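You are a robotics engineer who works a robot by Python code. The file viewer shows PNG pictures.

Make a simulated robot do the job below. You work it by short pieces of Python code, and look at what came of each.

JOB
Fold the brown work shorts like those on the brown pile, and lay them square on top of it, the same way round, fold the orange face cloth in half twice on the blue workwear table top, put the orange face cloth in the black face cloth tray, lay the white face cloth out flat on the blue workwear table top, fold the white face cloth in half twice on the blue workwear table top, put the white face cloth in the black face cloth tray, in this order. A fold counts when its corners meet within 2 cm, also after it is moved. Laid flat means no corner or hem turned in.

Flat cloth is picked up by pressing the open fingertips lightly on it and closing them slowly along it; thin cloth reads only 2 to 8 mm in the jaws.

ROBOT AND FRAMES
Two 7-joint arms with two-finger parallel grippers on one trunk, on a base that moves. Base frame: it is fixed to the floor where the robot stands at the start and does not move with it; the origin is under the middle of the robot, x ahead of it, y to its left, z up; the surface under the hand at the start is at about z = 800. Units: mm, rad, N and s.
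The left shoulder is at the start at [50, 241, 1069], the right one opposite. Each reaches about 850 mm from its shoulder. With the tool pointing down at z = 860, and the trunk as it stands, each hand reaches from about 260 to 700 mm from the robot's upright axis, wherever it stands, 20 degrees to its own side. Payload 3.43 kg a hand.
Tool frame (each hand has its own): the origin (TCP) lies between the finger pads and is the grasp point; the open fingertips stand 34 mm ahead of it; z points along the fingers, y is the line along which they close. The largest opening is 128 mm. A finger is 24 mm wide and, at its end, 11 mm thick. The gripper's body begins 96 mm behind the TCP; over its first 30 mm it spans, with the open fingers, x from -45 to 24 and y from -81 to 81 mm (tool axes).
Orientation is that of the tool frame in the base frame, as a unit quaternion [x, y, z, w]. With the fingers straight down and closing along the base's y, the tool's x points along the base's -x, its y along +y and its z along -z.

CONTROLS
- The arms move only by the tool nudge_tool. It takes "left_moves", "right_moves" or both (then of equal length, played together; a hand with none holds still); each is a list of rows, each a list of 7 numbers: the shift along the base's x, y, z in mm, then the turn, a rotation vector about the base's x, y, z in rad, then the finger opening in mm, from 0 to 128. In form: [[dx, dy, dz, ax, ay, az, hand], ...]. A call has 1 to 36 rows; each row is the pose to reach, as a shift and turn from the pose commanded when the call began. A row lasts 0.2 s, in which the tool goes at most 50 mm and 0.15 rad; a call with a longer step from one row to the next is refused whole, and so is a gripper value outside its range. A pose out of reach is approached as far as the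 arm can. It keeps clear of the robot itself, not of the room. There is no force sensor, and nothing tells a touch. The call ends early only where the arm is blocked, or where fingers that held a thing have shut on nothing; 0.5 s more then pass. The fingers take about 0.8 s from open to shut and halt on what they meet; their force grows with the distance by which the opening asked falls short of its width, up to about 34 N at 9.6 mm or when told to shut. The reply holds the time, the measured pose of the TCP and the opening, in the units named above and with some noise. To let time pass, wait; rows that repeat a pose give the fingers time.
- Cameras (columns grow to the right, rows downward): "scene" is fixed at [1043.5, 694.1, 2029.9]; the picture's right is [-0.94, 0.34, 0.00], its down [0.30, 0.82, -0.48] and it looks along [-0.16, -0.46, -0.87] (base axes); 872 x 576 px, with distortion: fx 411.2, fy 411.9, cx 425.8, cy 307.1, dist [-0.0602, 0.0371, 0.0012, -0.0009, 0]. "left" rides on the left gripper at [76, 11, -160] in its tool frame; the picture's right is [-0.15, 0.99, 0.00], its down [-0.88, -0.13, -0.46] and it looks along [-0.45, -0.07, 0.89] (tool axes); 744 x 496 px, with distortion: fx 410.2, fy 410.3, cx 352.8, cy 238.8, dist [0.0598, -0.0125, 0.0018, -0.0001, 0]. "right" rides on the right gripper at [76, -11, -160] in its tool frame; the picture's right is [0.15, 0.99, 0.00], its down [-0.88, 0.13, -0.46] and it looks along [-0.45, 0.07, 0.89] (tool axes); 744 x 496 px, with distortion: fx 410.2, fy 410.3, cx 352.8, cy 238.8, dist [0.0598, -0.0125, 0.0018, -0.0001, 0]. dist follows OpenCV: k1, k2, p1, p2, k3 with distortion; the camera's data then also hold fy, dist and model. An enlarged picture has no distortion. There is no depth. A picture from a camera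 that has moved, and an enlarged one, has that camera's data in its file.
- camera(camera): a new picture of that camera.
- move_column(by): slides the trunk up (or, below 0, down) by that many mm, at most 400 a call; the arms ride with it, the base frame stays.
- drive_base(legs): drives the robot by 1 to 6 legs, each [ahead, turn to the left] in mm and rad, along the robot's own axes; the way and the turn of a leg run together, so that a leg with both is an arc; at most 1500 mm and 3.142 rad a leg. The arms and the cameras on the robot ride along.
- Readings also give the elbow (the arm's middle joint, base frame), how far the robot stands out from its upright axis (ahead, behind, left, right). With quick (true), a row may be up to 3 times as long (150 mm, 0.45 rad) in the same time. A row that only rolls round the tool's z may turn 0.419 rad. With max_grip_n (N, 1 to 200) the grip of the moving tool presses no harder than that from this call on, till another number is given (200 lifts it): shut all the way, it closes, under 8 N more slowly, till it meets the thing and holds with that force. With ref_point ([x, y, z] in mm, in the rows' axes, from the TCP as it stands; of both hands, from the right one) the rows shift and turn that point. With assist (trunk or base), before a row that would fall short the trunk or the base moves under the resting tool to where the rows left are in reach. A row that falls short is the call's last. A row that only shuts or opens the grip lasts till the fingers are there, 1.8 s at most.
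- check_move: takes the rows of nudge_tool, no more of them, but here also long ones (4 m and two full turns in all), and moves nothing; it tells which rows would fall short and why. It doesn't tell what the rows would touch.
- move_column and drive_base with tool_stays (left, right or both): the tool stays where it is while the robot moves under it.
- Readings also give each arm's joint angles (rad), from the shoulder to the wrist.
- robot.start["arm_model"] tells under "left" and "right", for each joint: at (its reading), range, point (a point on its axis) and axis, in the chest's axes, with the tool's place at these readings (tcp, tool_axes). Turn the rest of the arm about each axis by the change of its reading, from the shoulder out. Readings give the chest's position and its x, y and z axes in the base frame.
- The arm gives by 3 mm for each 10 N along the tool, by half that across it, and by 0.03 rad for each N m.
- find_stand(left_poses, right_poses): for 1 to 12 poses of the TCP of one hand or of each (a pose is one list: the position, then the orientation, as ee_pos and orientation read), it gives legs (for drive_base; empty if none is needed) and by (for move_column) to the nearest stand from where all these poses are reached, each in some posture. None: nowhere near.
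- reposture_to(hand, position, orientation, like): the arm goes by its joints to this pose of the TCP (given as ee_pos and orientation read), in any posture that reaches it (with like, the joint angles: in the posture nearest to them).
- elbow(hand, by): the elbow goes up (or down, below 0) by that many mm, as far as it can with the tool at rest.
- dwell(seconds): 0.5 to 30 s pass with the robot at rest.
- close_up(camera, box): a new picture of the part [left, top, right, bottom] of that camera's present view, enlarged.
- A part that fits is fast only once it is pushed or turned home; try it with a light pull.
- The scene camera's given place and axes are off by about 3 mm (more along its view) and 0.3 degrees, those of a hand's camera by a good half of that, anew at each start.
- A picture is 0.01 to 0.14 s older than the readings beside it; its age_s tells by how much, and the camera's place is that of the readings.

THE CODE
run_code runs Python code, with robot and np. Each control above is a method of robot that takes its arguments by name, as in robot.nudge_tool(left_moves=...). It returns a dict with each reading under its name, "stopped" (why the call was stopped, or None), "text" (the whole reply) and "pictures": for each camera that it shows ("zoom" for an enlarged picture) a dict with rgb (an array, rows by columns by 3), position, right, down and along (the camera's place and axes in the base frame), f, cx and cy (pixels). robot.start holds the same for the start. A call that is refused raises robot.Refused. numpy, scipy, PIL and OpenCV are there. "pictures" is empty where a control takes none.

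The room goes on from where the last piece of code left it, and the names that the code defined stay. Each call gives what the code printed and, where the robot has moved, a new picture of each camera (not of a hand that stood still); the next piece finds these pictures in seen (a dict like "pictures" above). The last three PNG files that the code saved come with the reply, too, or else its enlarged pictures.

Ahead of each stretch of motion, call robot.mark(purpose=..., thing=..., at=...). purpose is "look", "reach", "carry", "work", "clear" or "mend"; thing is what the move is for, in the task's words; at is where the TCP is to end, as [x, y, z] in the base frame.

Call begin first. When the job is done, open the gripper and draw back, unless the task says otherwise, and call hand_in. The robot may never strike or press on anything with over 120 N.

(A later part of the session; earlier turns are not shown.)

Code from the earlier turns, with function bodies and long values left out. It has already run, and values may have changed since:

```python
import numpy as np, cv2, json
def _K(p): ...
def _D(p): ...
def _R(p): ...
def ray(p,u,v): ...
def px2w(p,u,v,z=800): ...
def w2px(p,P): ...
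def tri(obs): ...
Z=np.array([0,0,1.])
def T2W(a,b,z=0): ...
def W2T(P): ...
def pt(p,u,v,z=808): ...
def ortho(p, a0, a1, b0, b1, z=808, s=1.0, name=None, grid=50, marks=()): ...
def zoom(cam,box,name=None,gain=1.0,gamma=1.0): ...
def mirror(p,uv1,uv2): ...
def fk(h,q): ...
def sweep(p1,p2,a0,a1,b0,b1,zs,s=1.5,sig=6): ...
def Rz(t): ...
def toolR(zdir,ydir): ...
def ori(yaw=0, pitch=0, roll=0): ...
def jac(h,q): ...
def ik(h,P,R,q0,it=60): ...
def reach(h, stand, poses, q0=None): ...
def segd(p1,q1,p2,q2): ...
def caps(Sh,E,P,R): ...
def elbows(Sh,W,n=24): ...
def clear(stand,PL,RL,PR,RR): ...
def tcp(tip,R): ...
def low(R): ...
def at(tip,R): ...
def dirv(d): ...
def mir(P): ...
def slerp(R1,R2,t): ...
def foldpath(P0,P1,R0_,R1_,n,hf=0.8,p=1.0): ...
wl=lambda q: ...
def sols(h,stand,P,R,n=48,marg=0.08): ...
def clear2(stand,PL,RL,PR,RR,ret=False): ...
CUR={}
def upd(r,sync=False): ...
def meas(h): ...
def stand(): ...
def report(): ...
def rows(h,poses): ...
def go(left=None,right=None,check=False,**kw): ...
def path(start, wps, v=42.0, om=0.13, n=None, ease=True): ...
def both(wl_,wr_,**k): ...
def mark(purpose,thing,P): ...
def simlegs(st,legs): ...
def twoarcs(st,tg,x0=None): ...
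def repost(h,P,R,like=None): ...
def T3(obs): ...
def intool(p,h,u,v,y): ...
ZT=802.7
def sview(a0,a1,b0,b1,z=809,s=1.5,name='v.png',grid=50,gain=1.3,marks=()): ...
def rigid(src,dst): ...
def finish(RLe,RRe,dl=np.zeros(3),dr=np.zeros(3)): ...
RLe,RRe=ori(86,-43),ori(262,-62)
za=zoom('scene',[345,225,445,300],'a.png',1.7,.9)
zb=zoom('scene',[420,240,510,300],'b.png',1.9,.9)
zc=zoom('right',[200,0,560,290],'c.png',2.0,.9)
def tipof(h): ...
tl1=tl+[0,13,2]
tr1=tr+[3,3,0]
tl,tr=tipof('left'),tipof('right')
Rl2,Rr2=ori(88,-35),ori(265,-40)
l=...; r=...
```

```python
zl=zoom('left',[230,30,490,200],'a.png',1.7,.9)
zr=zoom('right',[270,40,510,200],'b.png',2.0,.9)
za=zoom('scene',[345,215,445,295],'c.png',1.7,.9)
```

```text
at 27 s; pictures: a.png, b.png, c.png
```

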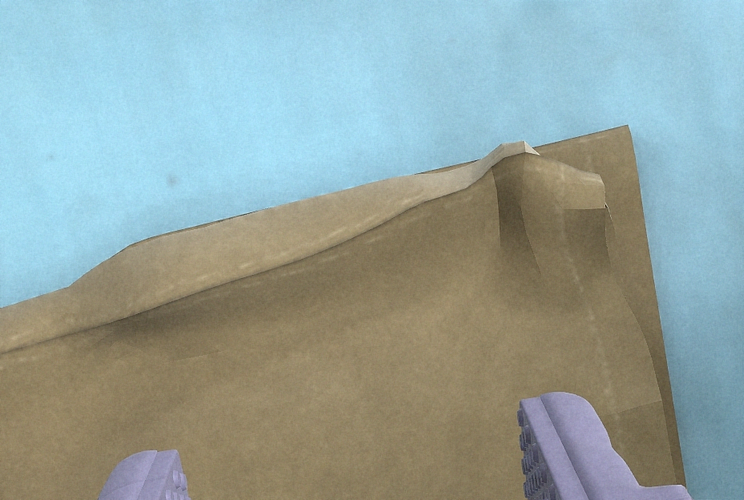

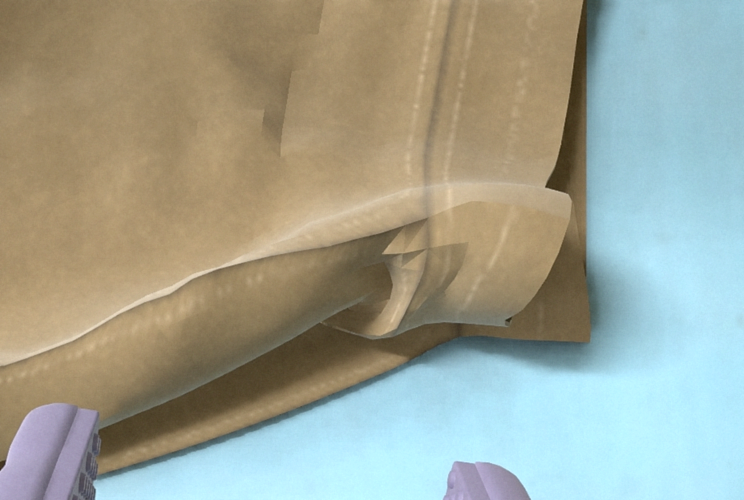

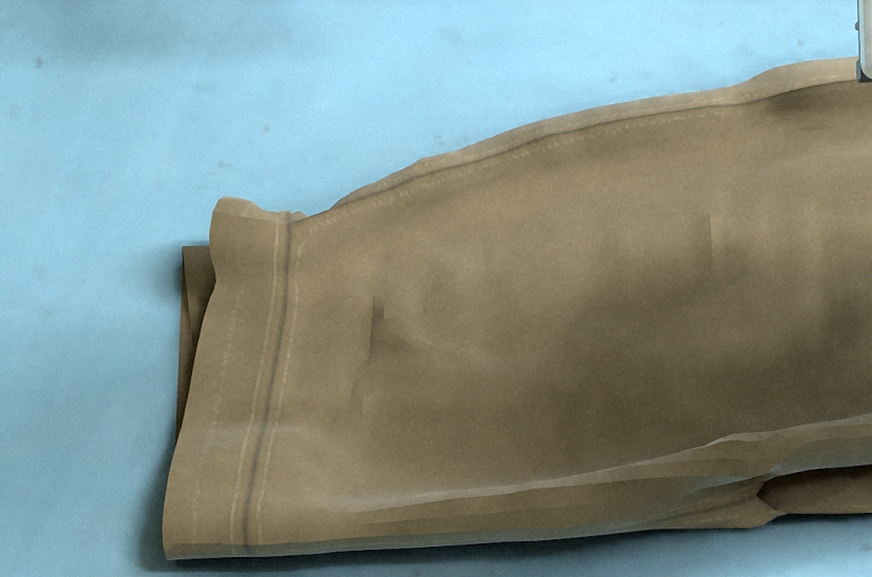

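```python
print('top waist corner',T3([(za,219,199),(zr,571,198)]))
print('waist lower',T3([(za,183,246),(zr,590,342)]))
print('seam/band',T3([(za,290,222),(zr,428,188)]))
print('hem lower',pt(zl,628,125,808))
for z in (815,825,835): print(z,pt(zl,603,178,z),pt(zl,515,145,z))
Lw=seen['left'];Rw=seen['right']
print('side seam pts',[pt(za,u,v,z) for u,v in [(620,118)] for z in (820,835)])
zl2=zoom('left',[0,100,300,300],'a.png',1.7,.9); zr2=zoom('right',[0,100,300,300],'b.png',2,.9)
print(T3([(zl,130,245),(zr2,250,325),(za,790,66)]))
```

```text
top waist corner (array([969.4,  15.7, 863.9]), array([1.6, 1.6]))
waist lower (array([994.1,   2. , 810.3]), array([1.1, 1.1]))
seam/band (array([935.5,  23.2, 851.1]), array([1.2, 1.2]))
hem lower [512.5 -92.2 808. ]
815 [525.3 -72.2 815. ] [551.  -88.9 815. ]
825 [527.5 -67.3 825. ] [552.4 -83.6 825. ]
835 [529.7 -62.4 835. ] [553.9 -78.3 835. ]
side seam pts [array([764. , -53.9, 820. ]), array([764.8, -41.6, 835. ])]
(array([682. , -88.3, 801.8]), array([ 2.8, 11. , 13.4]))
at 27 s; pictures: a.png, b.png
```

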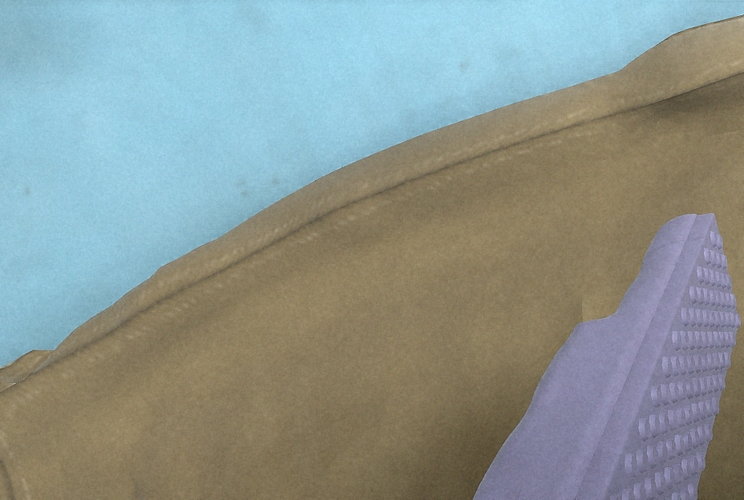

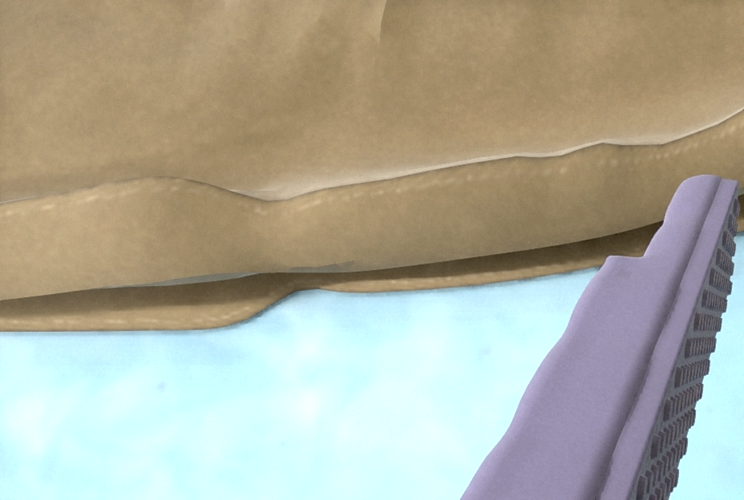

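```python
zl3=zoom('left',[365,50,475,130],'a.png',1.9,.9)
zr3=zoom('right',[360,80,480,160],'b.png',2.3,.9)
```

```text
at 27 s; pictures: a.png, b.png
```

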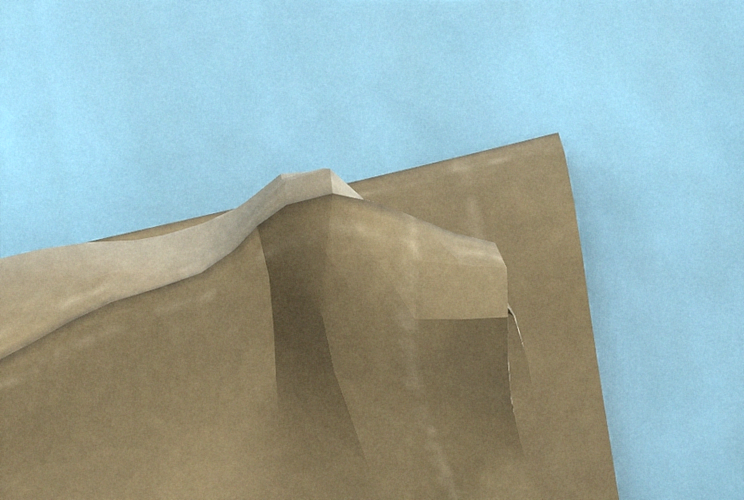

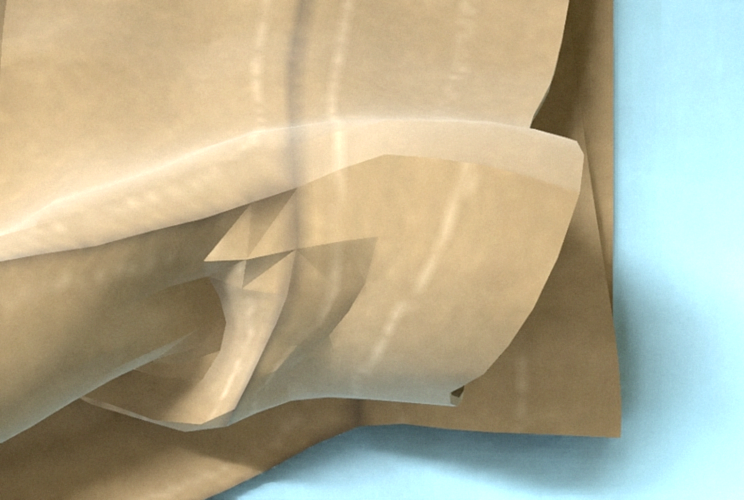

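```python
Rg=ori(176,-15,0)
g=np.array([953,17,838.])
r=path(CUR['right'],[(at(g+[-15,-10,75],Rg),Rg,64),(at(g+[-5,0,30],Rg),Rg,64),(at(g,Rg),Rg,64)],v=32)
# the left hand goes on toward its next grip, at the middle fold
Rl3=ori(170,-10,0)
l=path(CUR['left'],[(at([690,260,990],Rl3),Rl3,55)],n=len(r))
Ra=ori(178,-15,-28);Re=ori(180,-15,-55)
rest=path(r[-1][:2]+(0,),[(at([962,55,905],slerp(Rg,Ra,.5)),slerp(Rg,Ra,.5),0),(at([970,100,950],Ra),Ra,0)],v=25); rest+=path(rest[-1],[(at([974,45,890],slerp(Ra,Re,.6)),slerp(Ra,Re,.6),0),(at([975,20,828],Re),Re,0)],v=25)
go(left=l,right=r+rest[::2],check=True)
```

```text
every row is in reach
at 27 s; pictures: scene
```

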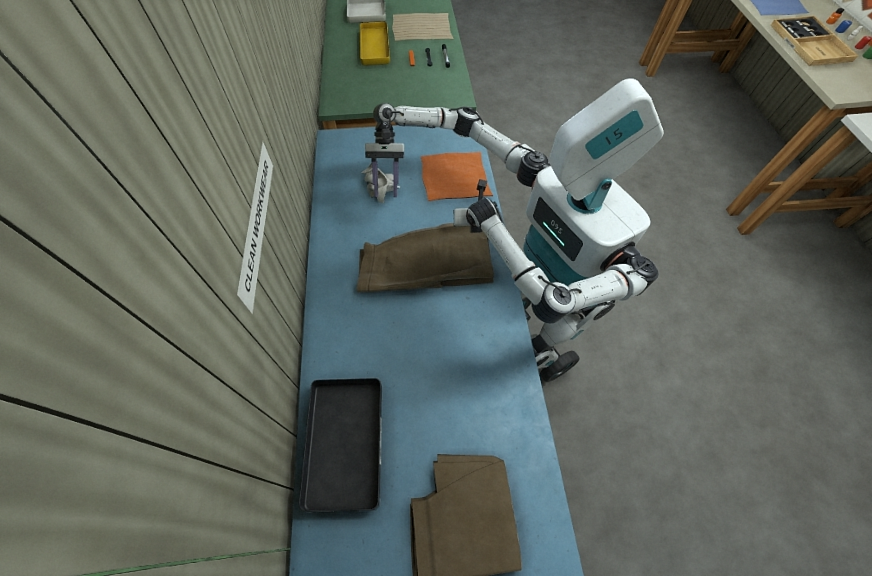

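```python
def atc(tip,R): return np.array(tip,float)-34*R[:,2]
def tipc(h): return CUR[h][0]+34*CUR[h][1][:,2]
g=np.array([953,17,839.])
r=path(CUR['right'],[(atc(g+[-15,-10,75],Rg),Rg,64),(atc(g+[-5,0,30],Rg),Rg,64),(atc(g,Rg),Rg,64)],v=32)
l=path(CUR['left'],[(atc([690,300,990],Rl3),Rl3,55)],n=len(r))
mark('mend','brown work shorts',r[-1][0])
go(left=l,right=r); report()
```

```text
stopped: None | stand [ 244.9  123.5   24.9 1068.1] t 31.3
left tip [678.4 302.  988.1] err [ 0.  -0.1  0.2] rot [-0.001  0.004  0.007] w 55.4 q [ 2.14  0.16 -1.74  1.37 -1.1   1.47  0.58]
right tip [942.1  17.4 836.1] err [ 0.7 -0.4  0.2] rot [-0.005  0.001  0.003] w 64.3 q [ 1.63  0.88 -1.57  1.32 -1.76  1.48  0.94]
at 31 s; pictures: scene, right, left
```

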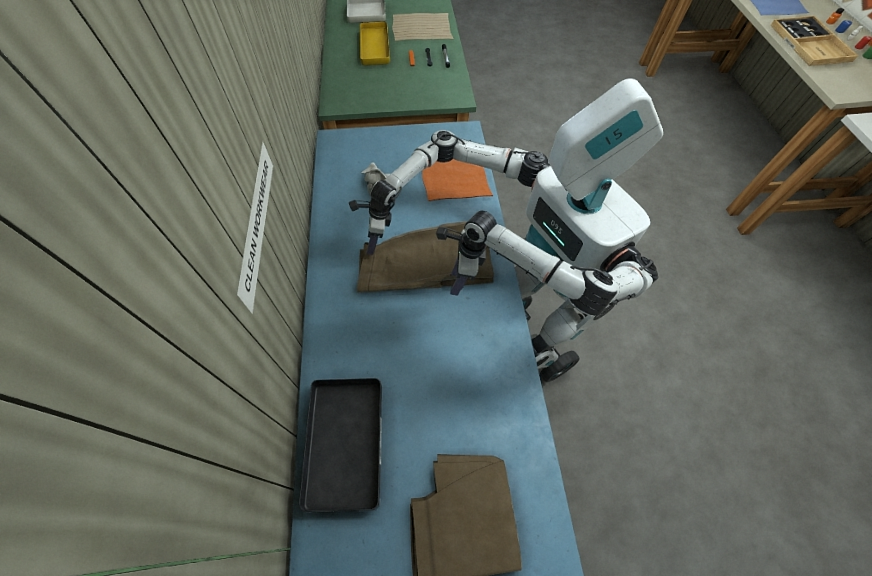

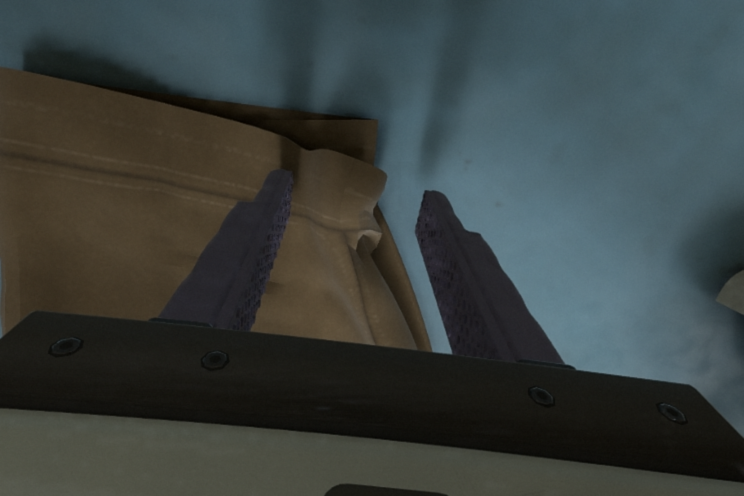

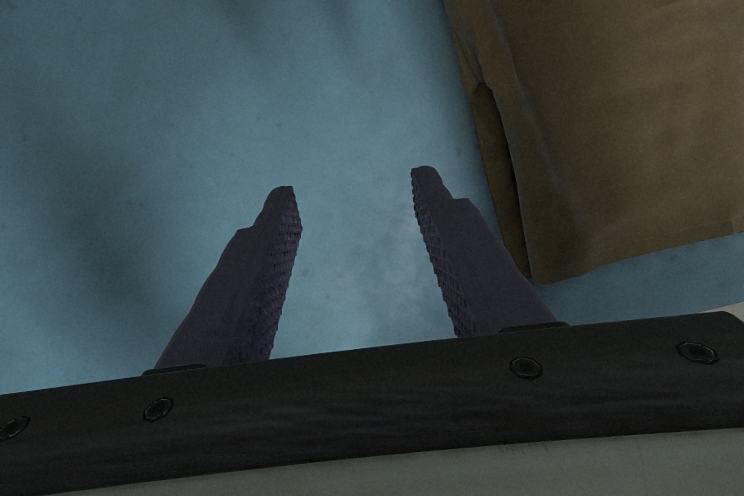

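```python
g2=g+[8,-2,0]
r=[(atc(g+[4,-1,0],Rg),Rg,50),(atc(g2,Rg),Rg,34),(atc(g2,Rg),Rg,18),(atc(g2,Rg),Rg,0),(atc(g2,Rg),Rg,0)]
Rm=slerp(Rg,Ra,.5)
r+=path(r[-1],[(atc([970,48,900],Rm),Rm,0),(atc([978,100,950],Ra),Ra,0)],v=25)
mark('mend','brown work shorts',r[-1][0])
go(right=r); report()
za=zoom('scene',[335,195,515,315],'a.png',1.6,.9)
```

```text
!! clock: 34.3
left_ee_pos: [739.0, 113.7, 1023.6]
left_orientation: [0.973, -0.214, 0.084, 0.019]
left_width: 55.4
left_joint angles: [2.14, 0.159, -1.744, 1.372, -1.101, 1.471, 0.576]
left_elbow: [528.0, 374.0, 1232.0]
right_ee_pos: [951.7, -183.6, 965.6]
right_orientation: [0.956, -0.17, 0.156, -0.181]
right_width: 0.0
right_joint angles: [1.688, 0.895, -1.401, 1.192, -1.499, 1.367, 0.824]
right_elbow: [600.0, -366.0, 1096.0]
right joints allow a turn about the tool's z of: [2.094, -3.84]
trunk travel left (down, up): [-239.0, 162.0]
robot x, y, heading: [268.5, 56.0, 0.172]
stands out: [660.0, 280.0, 330.0, 530.0]
chest position: [265.9, 54.3, 1068.0]
chest axes: [[0.9854, 0.1705, 0.0], [-0.1705, 0.9854, -0.0001], [0.0, 0.0001, 1.0]]
stopped in row 11 (right hand): the held thing left the tool; the commanded pose is now the measured one
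stopped: stopped in row 11 (right hand): the held thing left the tool; the commanded pose is now the measured one | stand [ 244.9  123.6   24.9 1068. ] t 34.3
left tip [678.6 302.1 988. ] err [0.2 0.1 0.1] rot [-0.001  0.002  0.003] w 55.4 q [ 2.14  0.16 -1.74  1.37 -1.1   1.47  0.58]
right tip [964.5  83.4 932.6] err [0. 0. 0.] rot [0. 0. 0.] w 0.0 q [ 1.69  0.9  -1.4   1.19 -1.5   1.37  0.82]
at 35 s; pictures: scene, right, a.png
```

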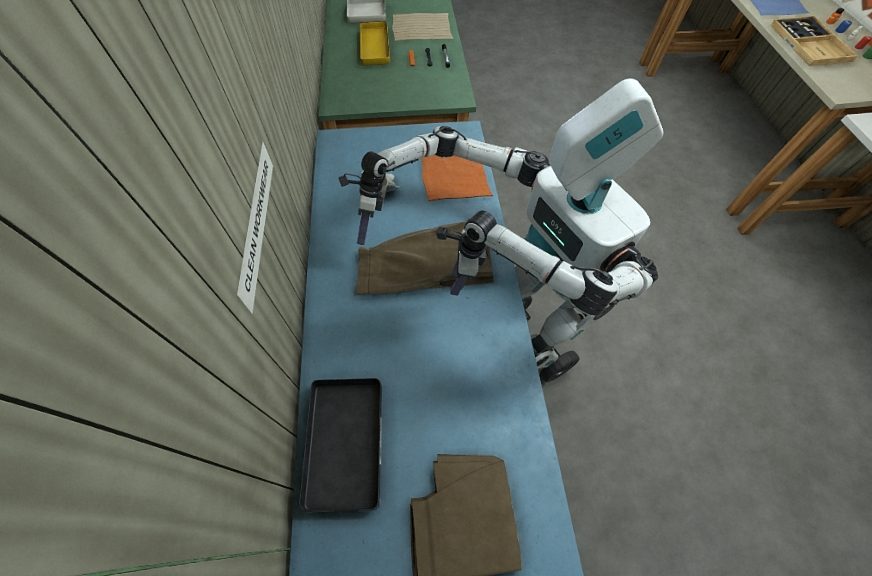

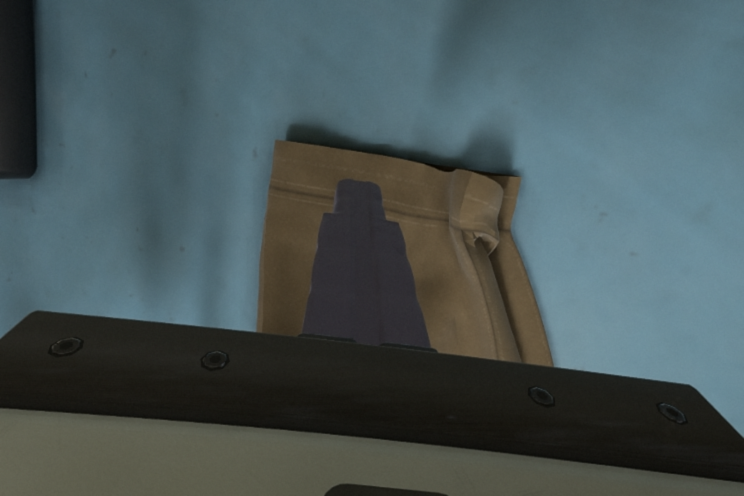

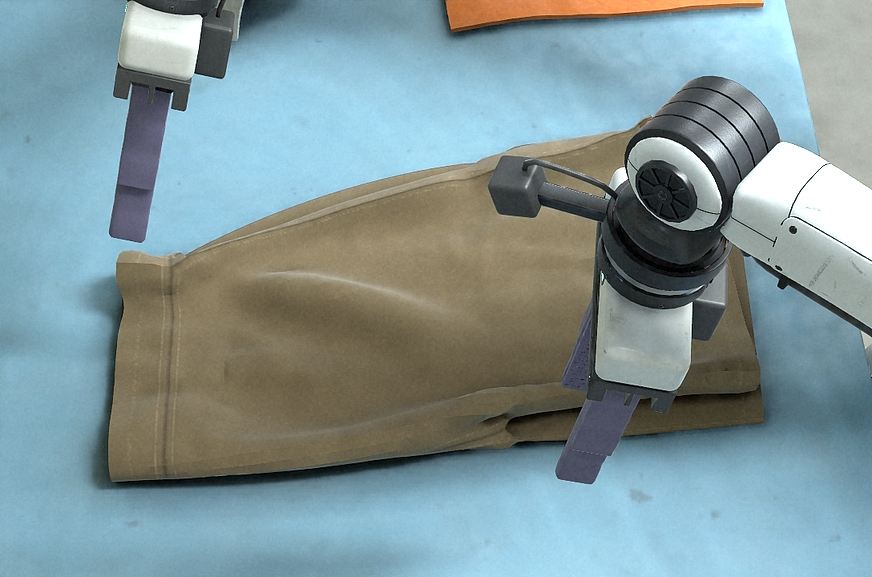

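```python
zr=zoom('right',[400,140,580,280],'b.png',2.4,.9)
za=zoom('scene',[345,225,425,300],'a.png',1.6,.9)
v1=sview(450,1080,-200,300,s=1.8)
```

```text
at 35 s; pictures: b.png, a.png, v.png
```

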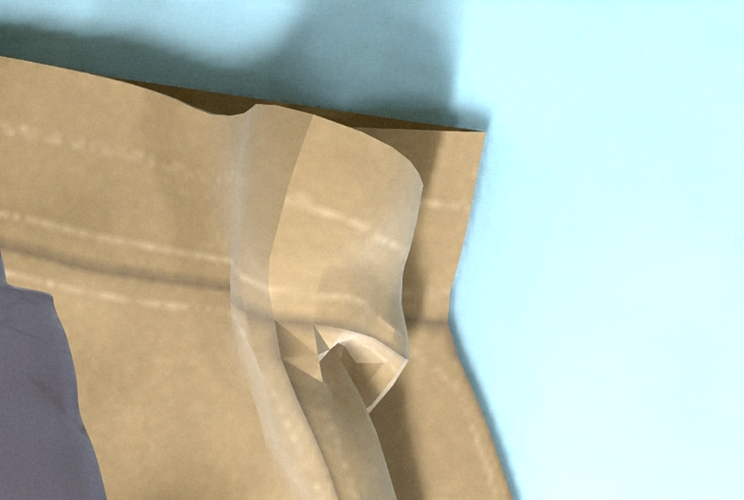

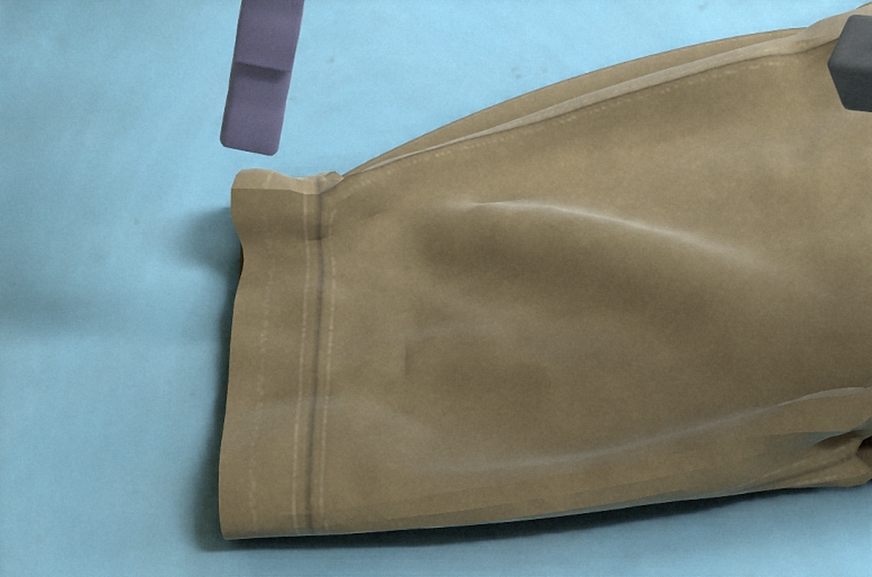

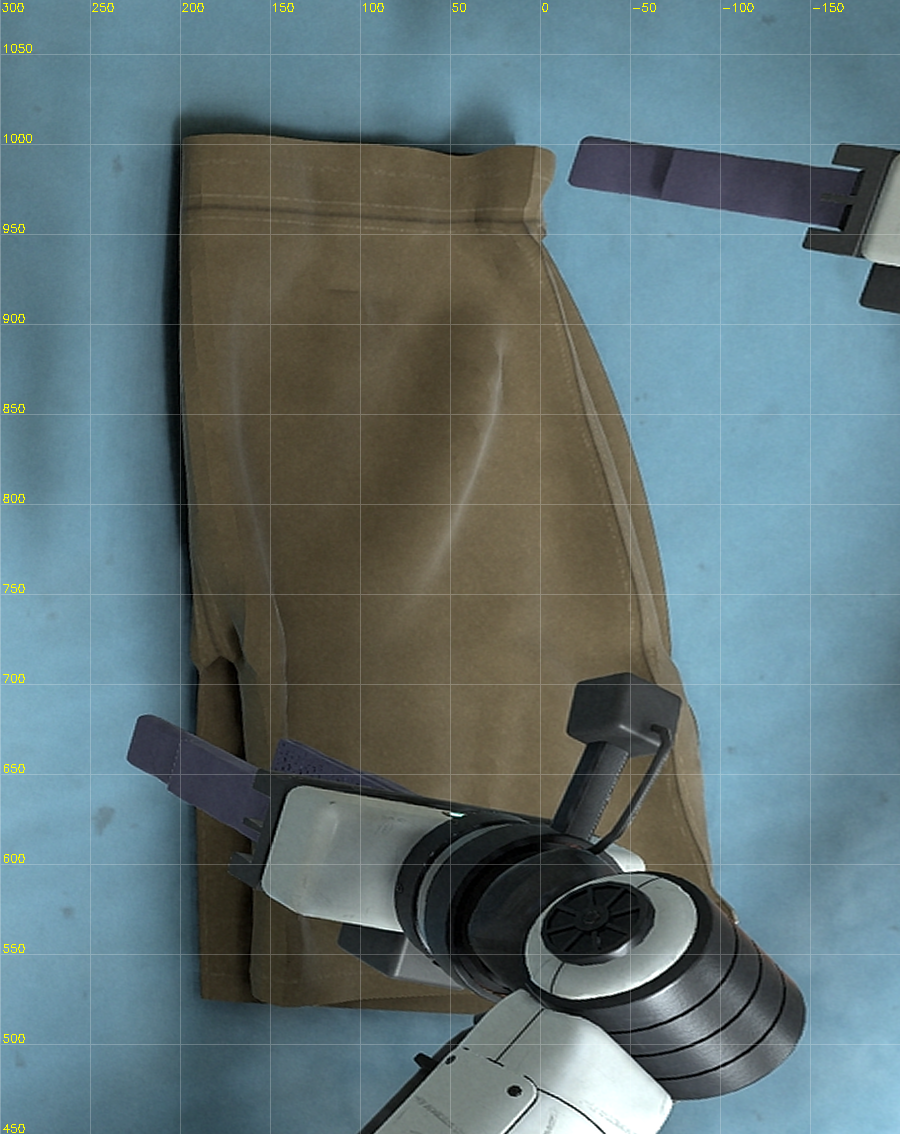

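```python
print('seam corner',T3([(zr,313,114),(za,232,189)]),'lower',pt(zr,488,132,811))
Rs_=ori(180,-15,-25)
r=path(CUR['right'],[(atc([974,88,845],Rs_),Rs_,0),(atc([974,82,819],Rs_),Rs_,0)],v=30)
r+=path(r[-1],[(atc([974,8,818],Rs_),Rs_,0)],v=13,ease=False)
mark('mend','brown work shorts',r[-1][0])
go(right=r); report()
zr=zoom('right',[200,80,560,320],'b.png',2.4,.9)
za=zoom('scene',[345,225,425,300],'a.png',1.6,.9)
```

```text
seam corner (array([994.2,  34. , 848.8]), array([1.4, 1.4])) lower [995.9   3.8 811. ]
stopped: None | stand [ 244.9  123.5   24.9 1068.1] t 37.1
left tip [678.5 302.  988. ] err [ 0.1 -0.1  0.1] rot [-0.001  0.002  0.003] w 55.4 q [ 2.14  0.16 -1.74  1.37 -1.1   1.47  0.57]
right tip [962.2   8.3 815.3] err [-0.2 -1.   0.1] rot [-0.002 -0.003 -0.002] w 0.0 q [ 1.42  1.1  -1.38  1.27 -1.44  1.14  0.61]
at 37 s; pictures: scene, right, b.png, a.png
```

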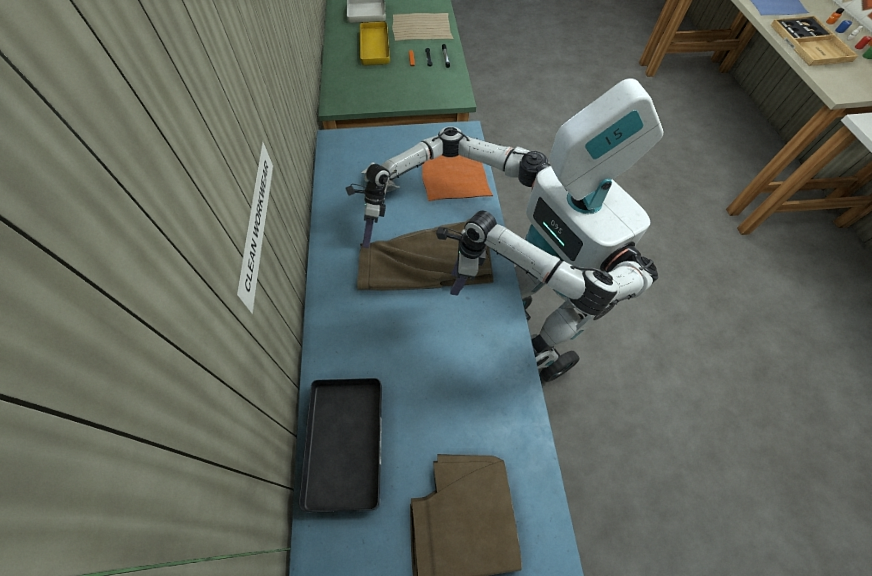

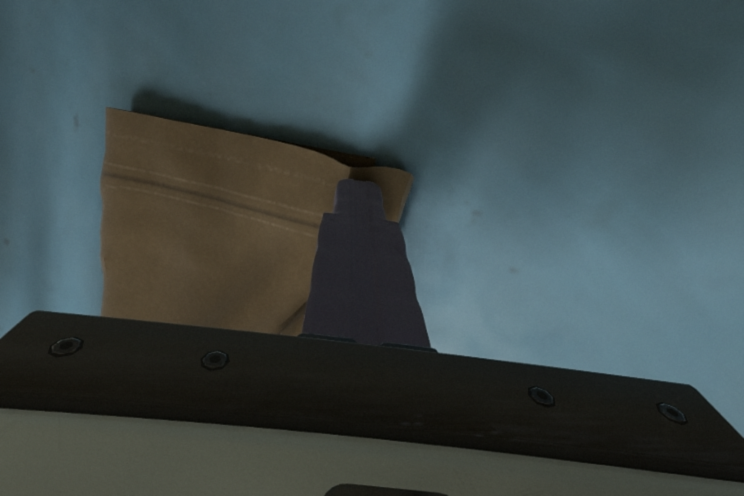

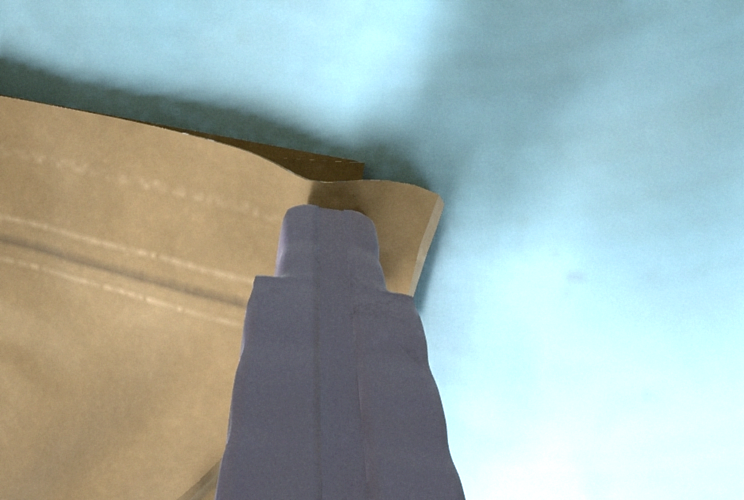

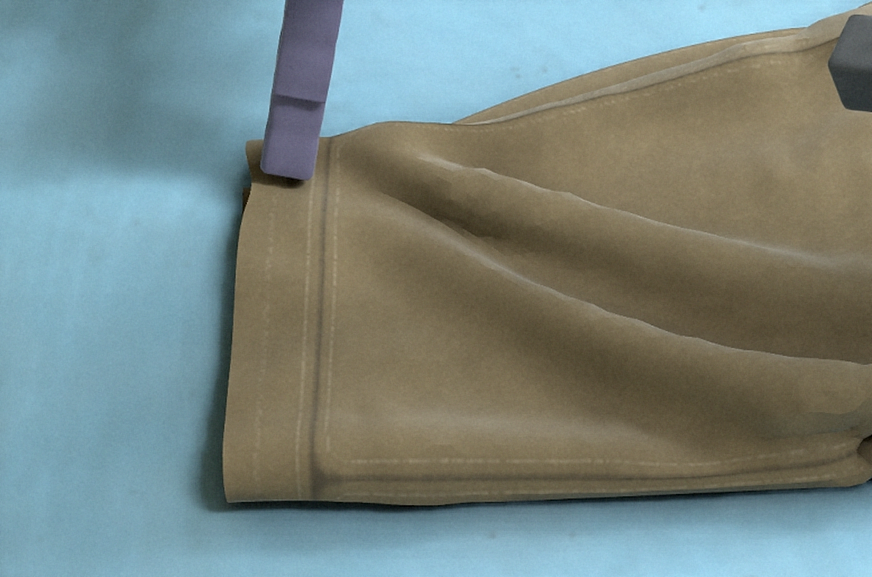

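```python
print('top',T3([(zr,440,199),(za,247,143)]),'lower',T3([(zr,362,162),(za,243,192)]))
print('fold',pt(za,227,500,815),'seam',pt(za,318,476,825))
```

```text
top (array([990. , -19.9, 814. ]), array([0.3, 0.3])) lower (array([994.4,   3.1, 805.7]), array([1., 1.]))
fold [1000.6  182.1  815. ] seam [958.4 179.1 825. ]
at 37 s; pictures: none, as the robot has not moved
```

```python
r=path(CUR['right'],[(atc([978,28,818],Rs_),Rs_,0)],v=8,ease=False)
Rh=ori(180,5,-25)
r+=path(r[-1],[(atc([972,26,860],Rs_),Rs_,0),(atc([800,-50,950],slerp(Rs_,Rh,.5)),slerp(Rs_,Rh,.5),30),(atc([610,-70,920],Rh),Rh,50)],v=40)
go(right=r,check=True)
mark('mend','brown work shorts',r[-1][0])
go(right=r); report()
v1=sview(450,1080,-200,300,s=1.8)
```

```text
every row is in reach
stopped: None | stand [ 244.9  123.5   24.9 1066.2] t 40.8
left tip [678.6 301.9 988. ] err [ 0.3 -0.1  0.1] rot [0.001 0.004 0.003] w 55.4 q [ 2.14  0.16 -1.74  1.37 -1.1   1.48  0.57]
right tip [621.7 -69.3 918.8] err [-0.2  0.2 -0.3] rot [ 0.002  0.    -0.   ] w 50.0 q [ 1.69  1.92 -1.27  2.31 -0.97  1.62  0.9 ]
at 41 s; pictures: scene, right, v.png
```

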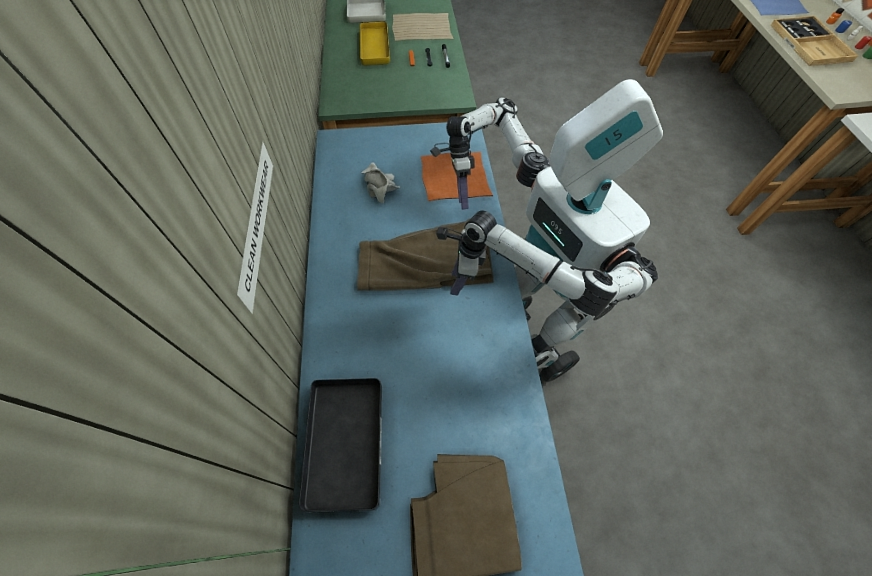

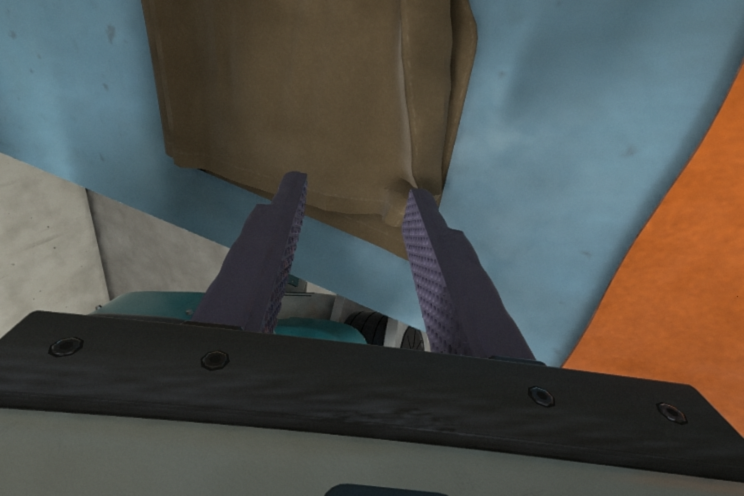

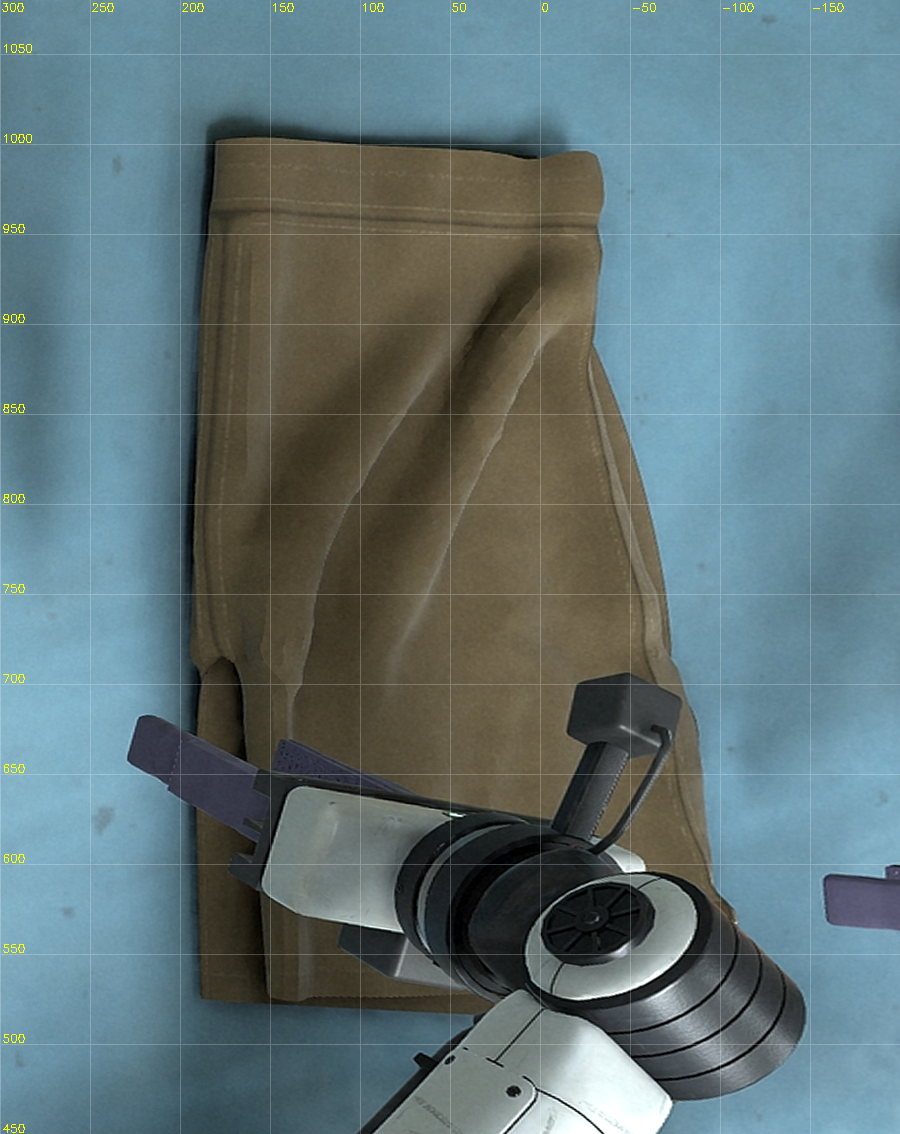

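```python
zr=zoom('right',[330,100,510,280],'b.png',2.0,.9)
Rw2=seen['right']
Lw2=robot.camera(camera='left')['pictures']['left']
zl=zoom('left',[440,40,744,300],'a.png',3.0,.9)
ortho(Rw2,470,720,-140,220,z=815,s=3,name='c.png',grid=20)
```

```text
at 41 s; pictures: b.png, a.png, c.png
```

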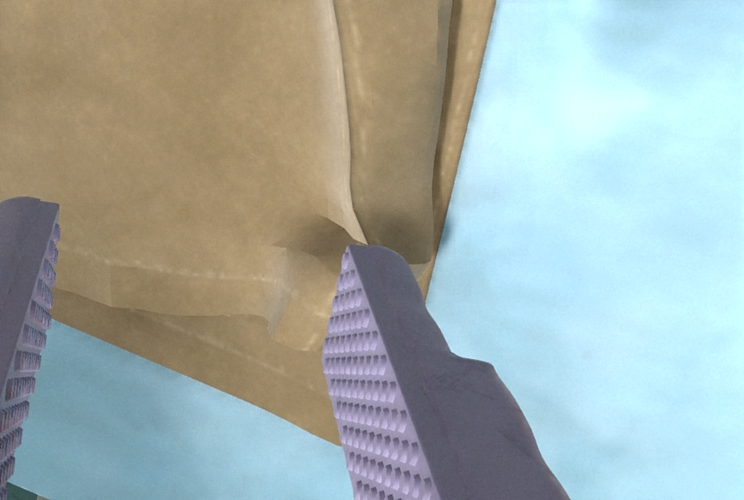

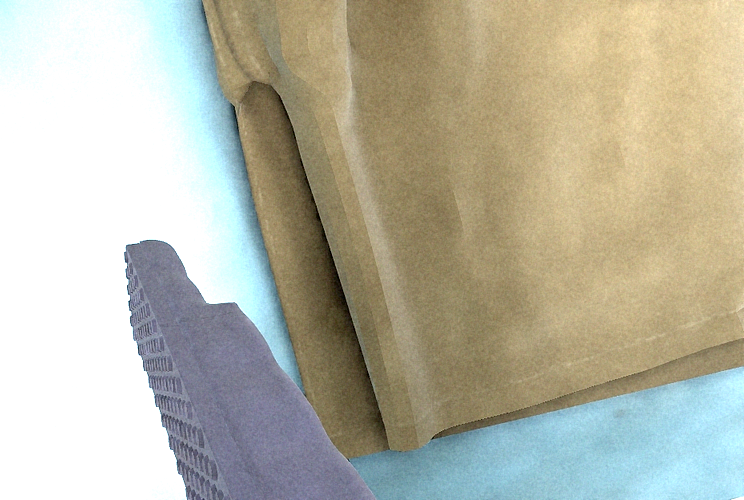

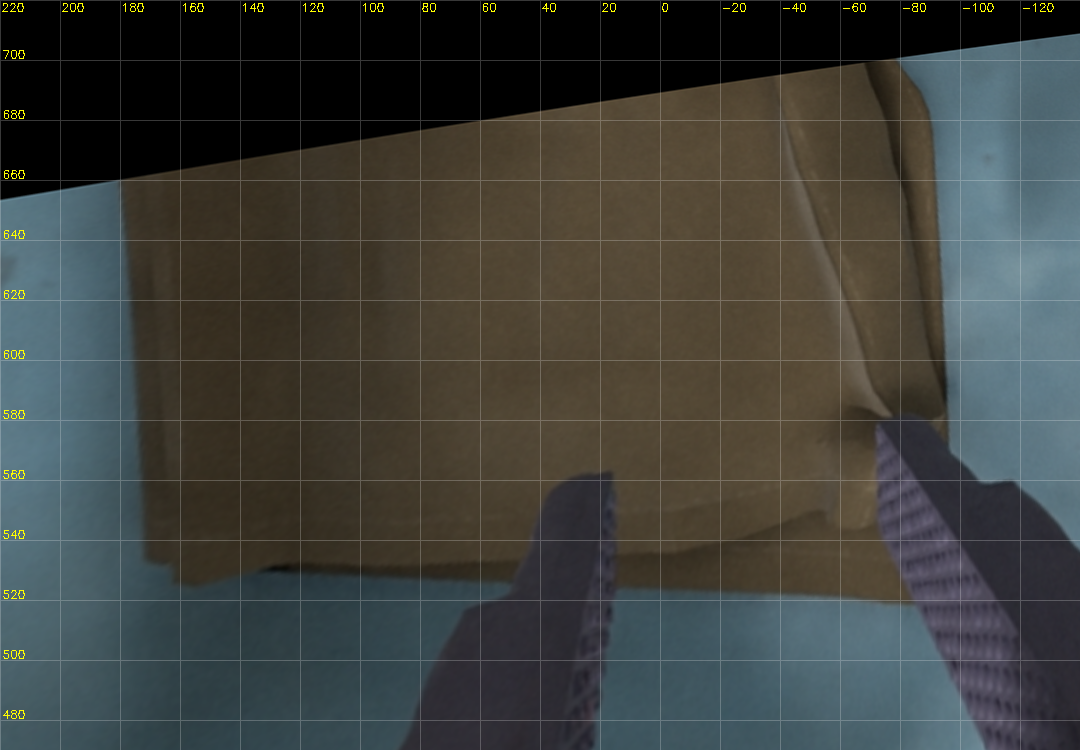

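```python
RL=ori(84,-45); RR=ori(265,-50)
cL=np.array([603,-42,ZT]); cR=np.array([955,12,ZT])
Rm=slerp(CUR['right'][1],RR,.6)
r=path(CUR['right'],[(at([830,-70,930],Rm),Rm,40),(at(cR+[-5,-5,55],RR),RR,40),(at(cR+Z*22,RR),RR,40)],n=14)
Rm=slerp(CUR['left'][1],RL,.6)
l=path(CUR['left'],[(at([640,190,950],Rm),Rm,40),(at(cL+[0,15,55],RL),RL,40),(at(cL+Z*20,RL),RL,40)],n=len(r))
n=max(len(l),len(r)); r+=[r[-1]]*(n-len(r))
l+=[(at(cL+Z*z,RL),RL,40) for z in (11,5,2)]; r+=[(at(cR+Z*z,RR),RR,40) for z in (12,6,2)]
c=go(left=l,right=r,check=True)
if 'every row' in c['text']:
    mark('mend','brown work shorts',l[-1][0]); go(left=l,right=r); report()
```

```text
every row is in reach
stopped: None | stand [ 244.9  123.5   24.9 1068.3] t 45.4
left tip [602.8 -42.2 805.4] err [-0.2 -0.2  0.7] rot [ 0.005  0.001 -0.   ] w 36.5 q [ 1.41 -0.21 -1.62  1.4  -1.26  0.86 -0.67]
right tip [954.9  11.7 805.7] err [-0.1 -0.3  1. ] rot [ 0.004 -0.001 -0.001] w 39.9 q [ 1.31  1.07 -1.42  0.92 -0.74  1.21 -1.44]
at 45 s; pictures: scene, right, left
```

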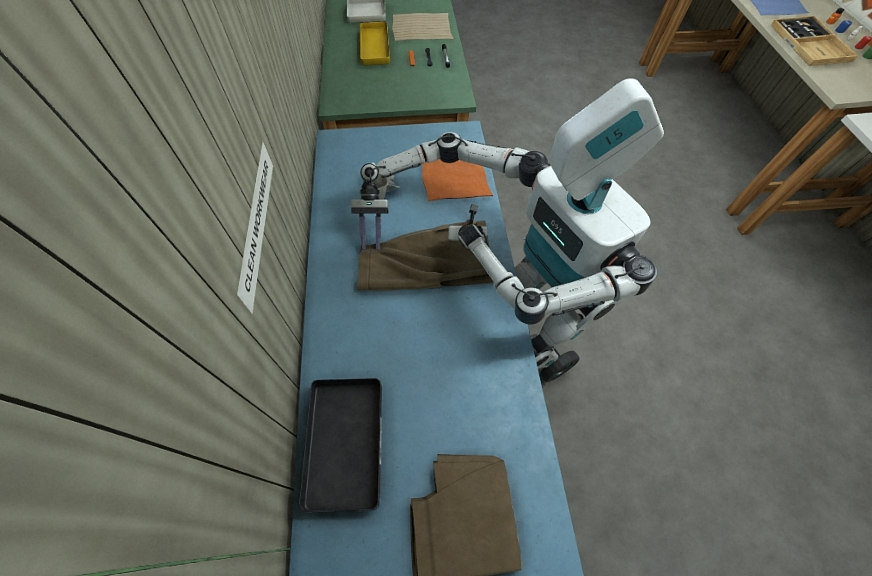

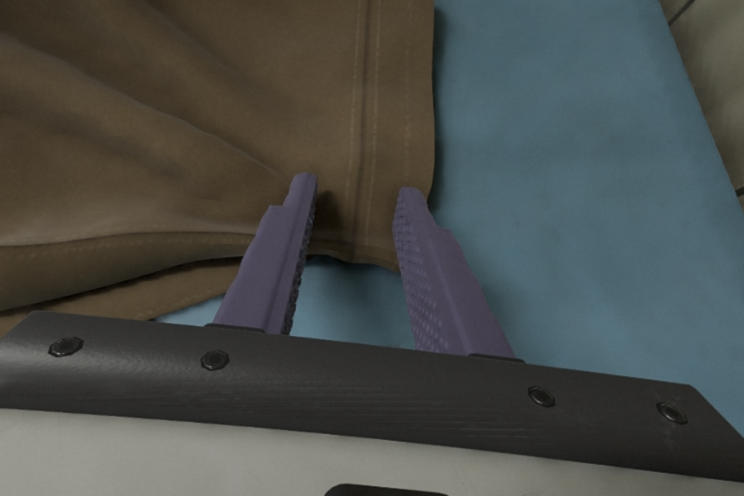

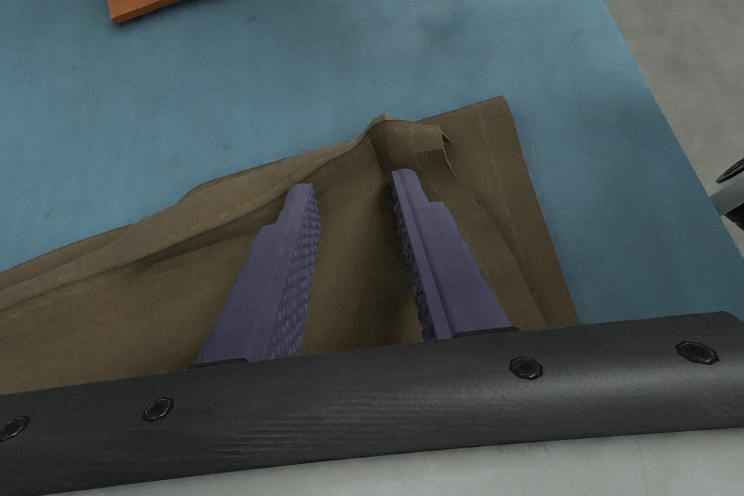

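```python
ZT=800.
cL[2]=cR[2]=804.7
ws=[31,25,19,13,0,0,0]
l=[(at(cL,RL),RL,w) for w in ws]; r=[(at(cR,RR),RR,w) for w in ws]
go(left=l,right=r); report()
l=path(CUR['left'],[(at(cL+[0,22,70],RL),RL,0)],n=4); r=path(CUR['right'],[(at(cR+[2,18,50],RR),RR,0)],n=4)
go(left=l,right=r); report()
```

```text
stopped: None | stand [ 244.9  123.5   24.9 1068.2] t 48.5
left tip [603.  -41.7 805.2] err [-0.   0.3  0.5] rot [ 0.    -0.     0.002] w 2.1 q [ 1.41 -0.21 -1.62  1.4  -1.27  0.86 -0.67]
right tip [954.3  11.7 805.4] err [-0.7 -0.3  0.7] rot [ 0.004 -0.005  0.   ] w 2.3 q [ 1.31  1.08 -1.42  0.92 -0.74  1.2  -1.44]
stopped: None | stand [ 244.9  123.5   24.9 1067.2] t 49.7
left tip [603.1 -19.8 875.3] err [0.1 0.2 0.6] rot [ 0.002 -0.001  0.002] w 2.1 q [ 1.53 -0.14 -1.51  1.48 -1.2   0.96 -0.62]
right tip [957.1  29.6 854.8] err [ 0.1 -0.4  0.1] rot [-0.    -0.003 -0.001] w 2.3 q [ 1.45  1.07 -1.48  0.97 -0.78  1.23 -1.33]
at 50 s; pictures: scene, right, left
```

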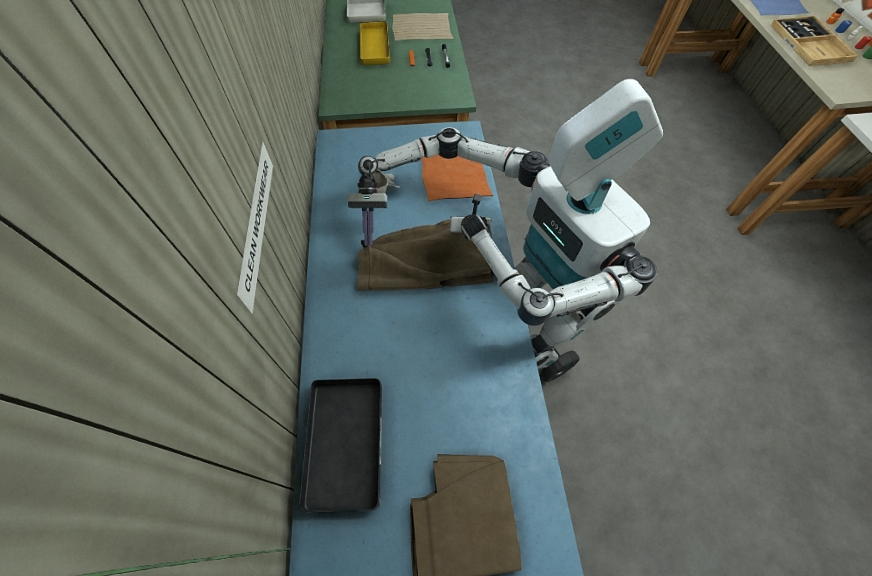

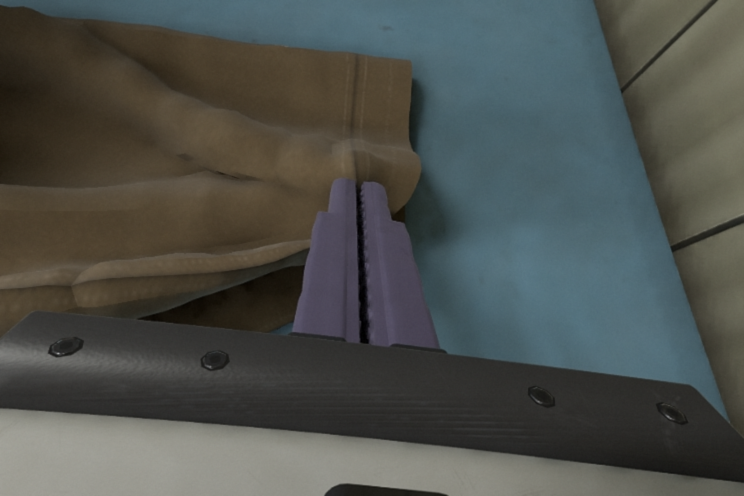

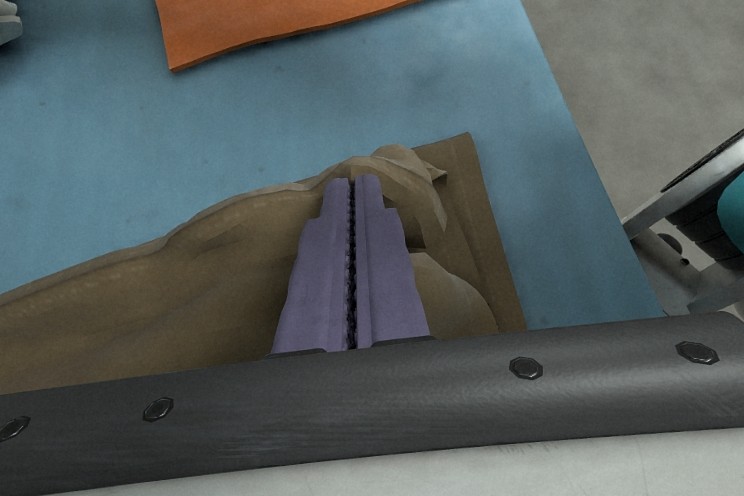

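```python
RLa=ori(86,-40); RRa=ori(265,-40)
l,r=both([(at([602,60,985],RL),RL,0),(at([600,188,1056],RLa),RLa,0)],[(at([948,85,925],RR),RR,0),(at([940,172,963],RRa),RRa,0)],v=28)
print([int(np.linalg.norm(a[0]+low(a[1])-b[0]-low(b[1]))) for a,b in zip(l,r)])
c=go(left=l,right=r,check=True)
if 'every row' in c['text']:
    mark('mend','brown work shorts',l[-1][0]); go(left=l,right=r); report()
    za=zoom('scene',[335,195,535,327],'a.png',1.6,.9)
```

```text
[356, 355, 354, 353, 352, 351, 351, 350, 350, 351, 352, 352]
every row is in reach
stopped: None | stand [ 244.9  123.5   24.9 1067.7] t 52.8
left tip [ 600.2  188.3 1056.6] err [0.2 0.3 0.6] rot [ 0.001  0.003 -0.001] w 2.1 q [ 1.8   0.29 -1.21  1.51 -0.9   1.47 -0.68]
right tip [940.1 171.7 962.5] err [ 0.1 -0.3 -0.5] rot [ 0.001 -0.002  0.002] w 2.3 q [ 1.76  0.76 -1.53  1.   -1.04  1.3  -0.83]
at 53 s; pictures: scene, right, left, a.png
```

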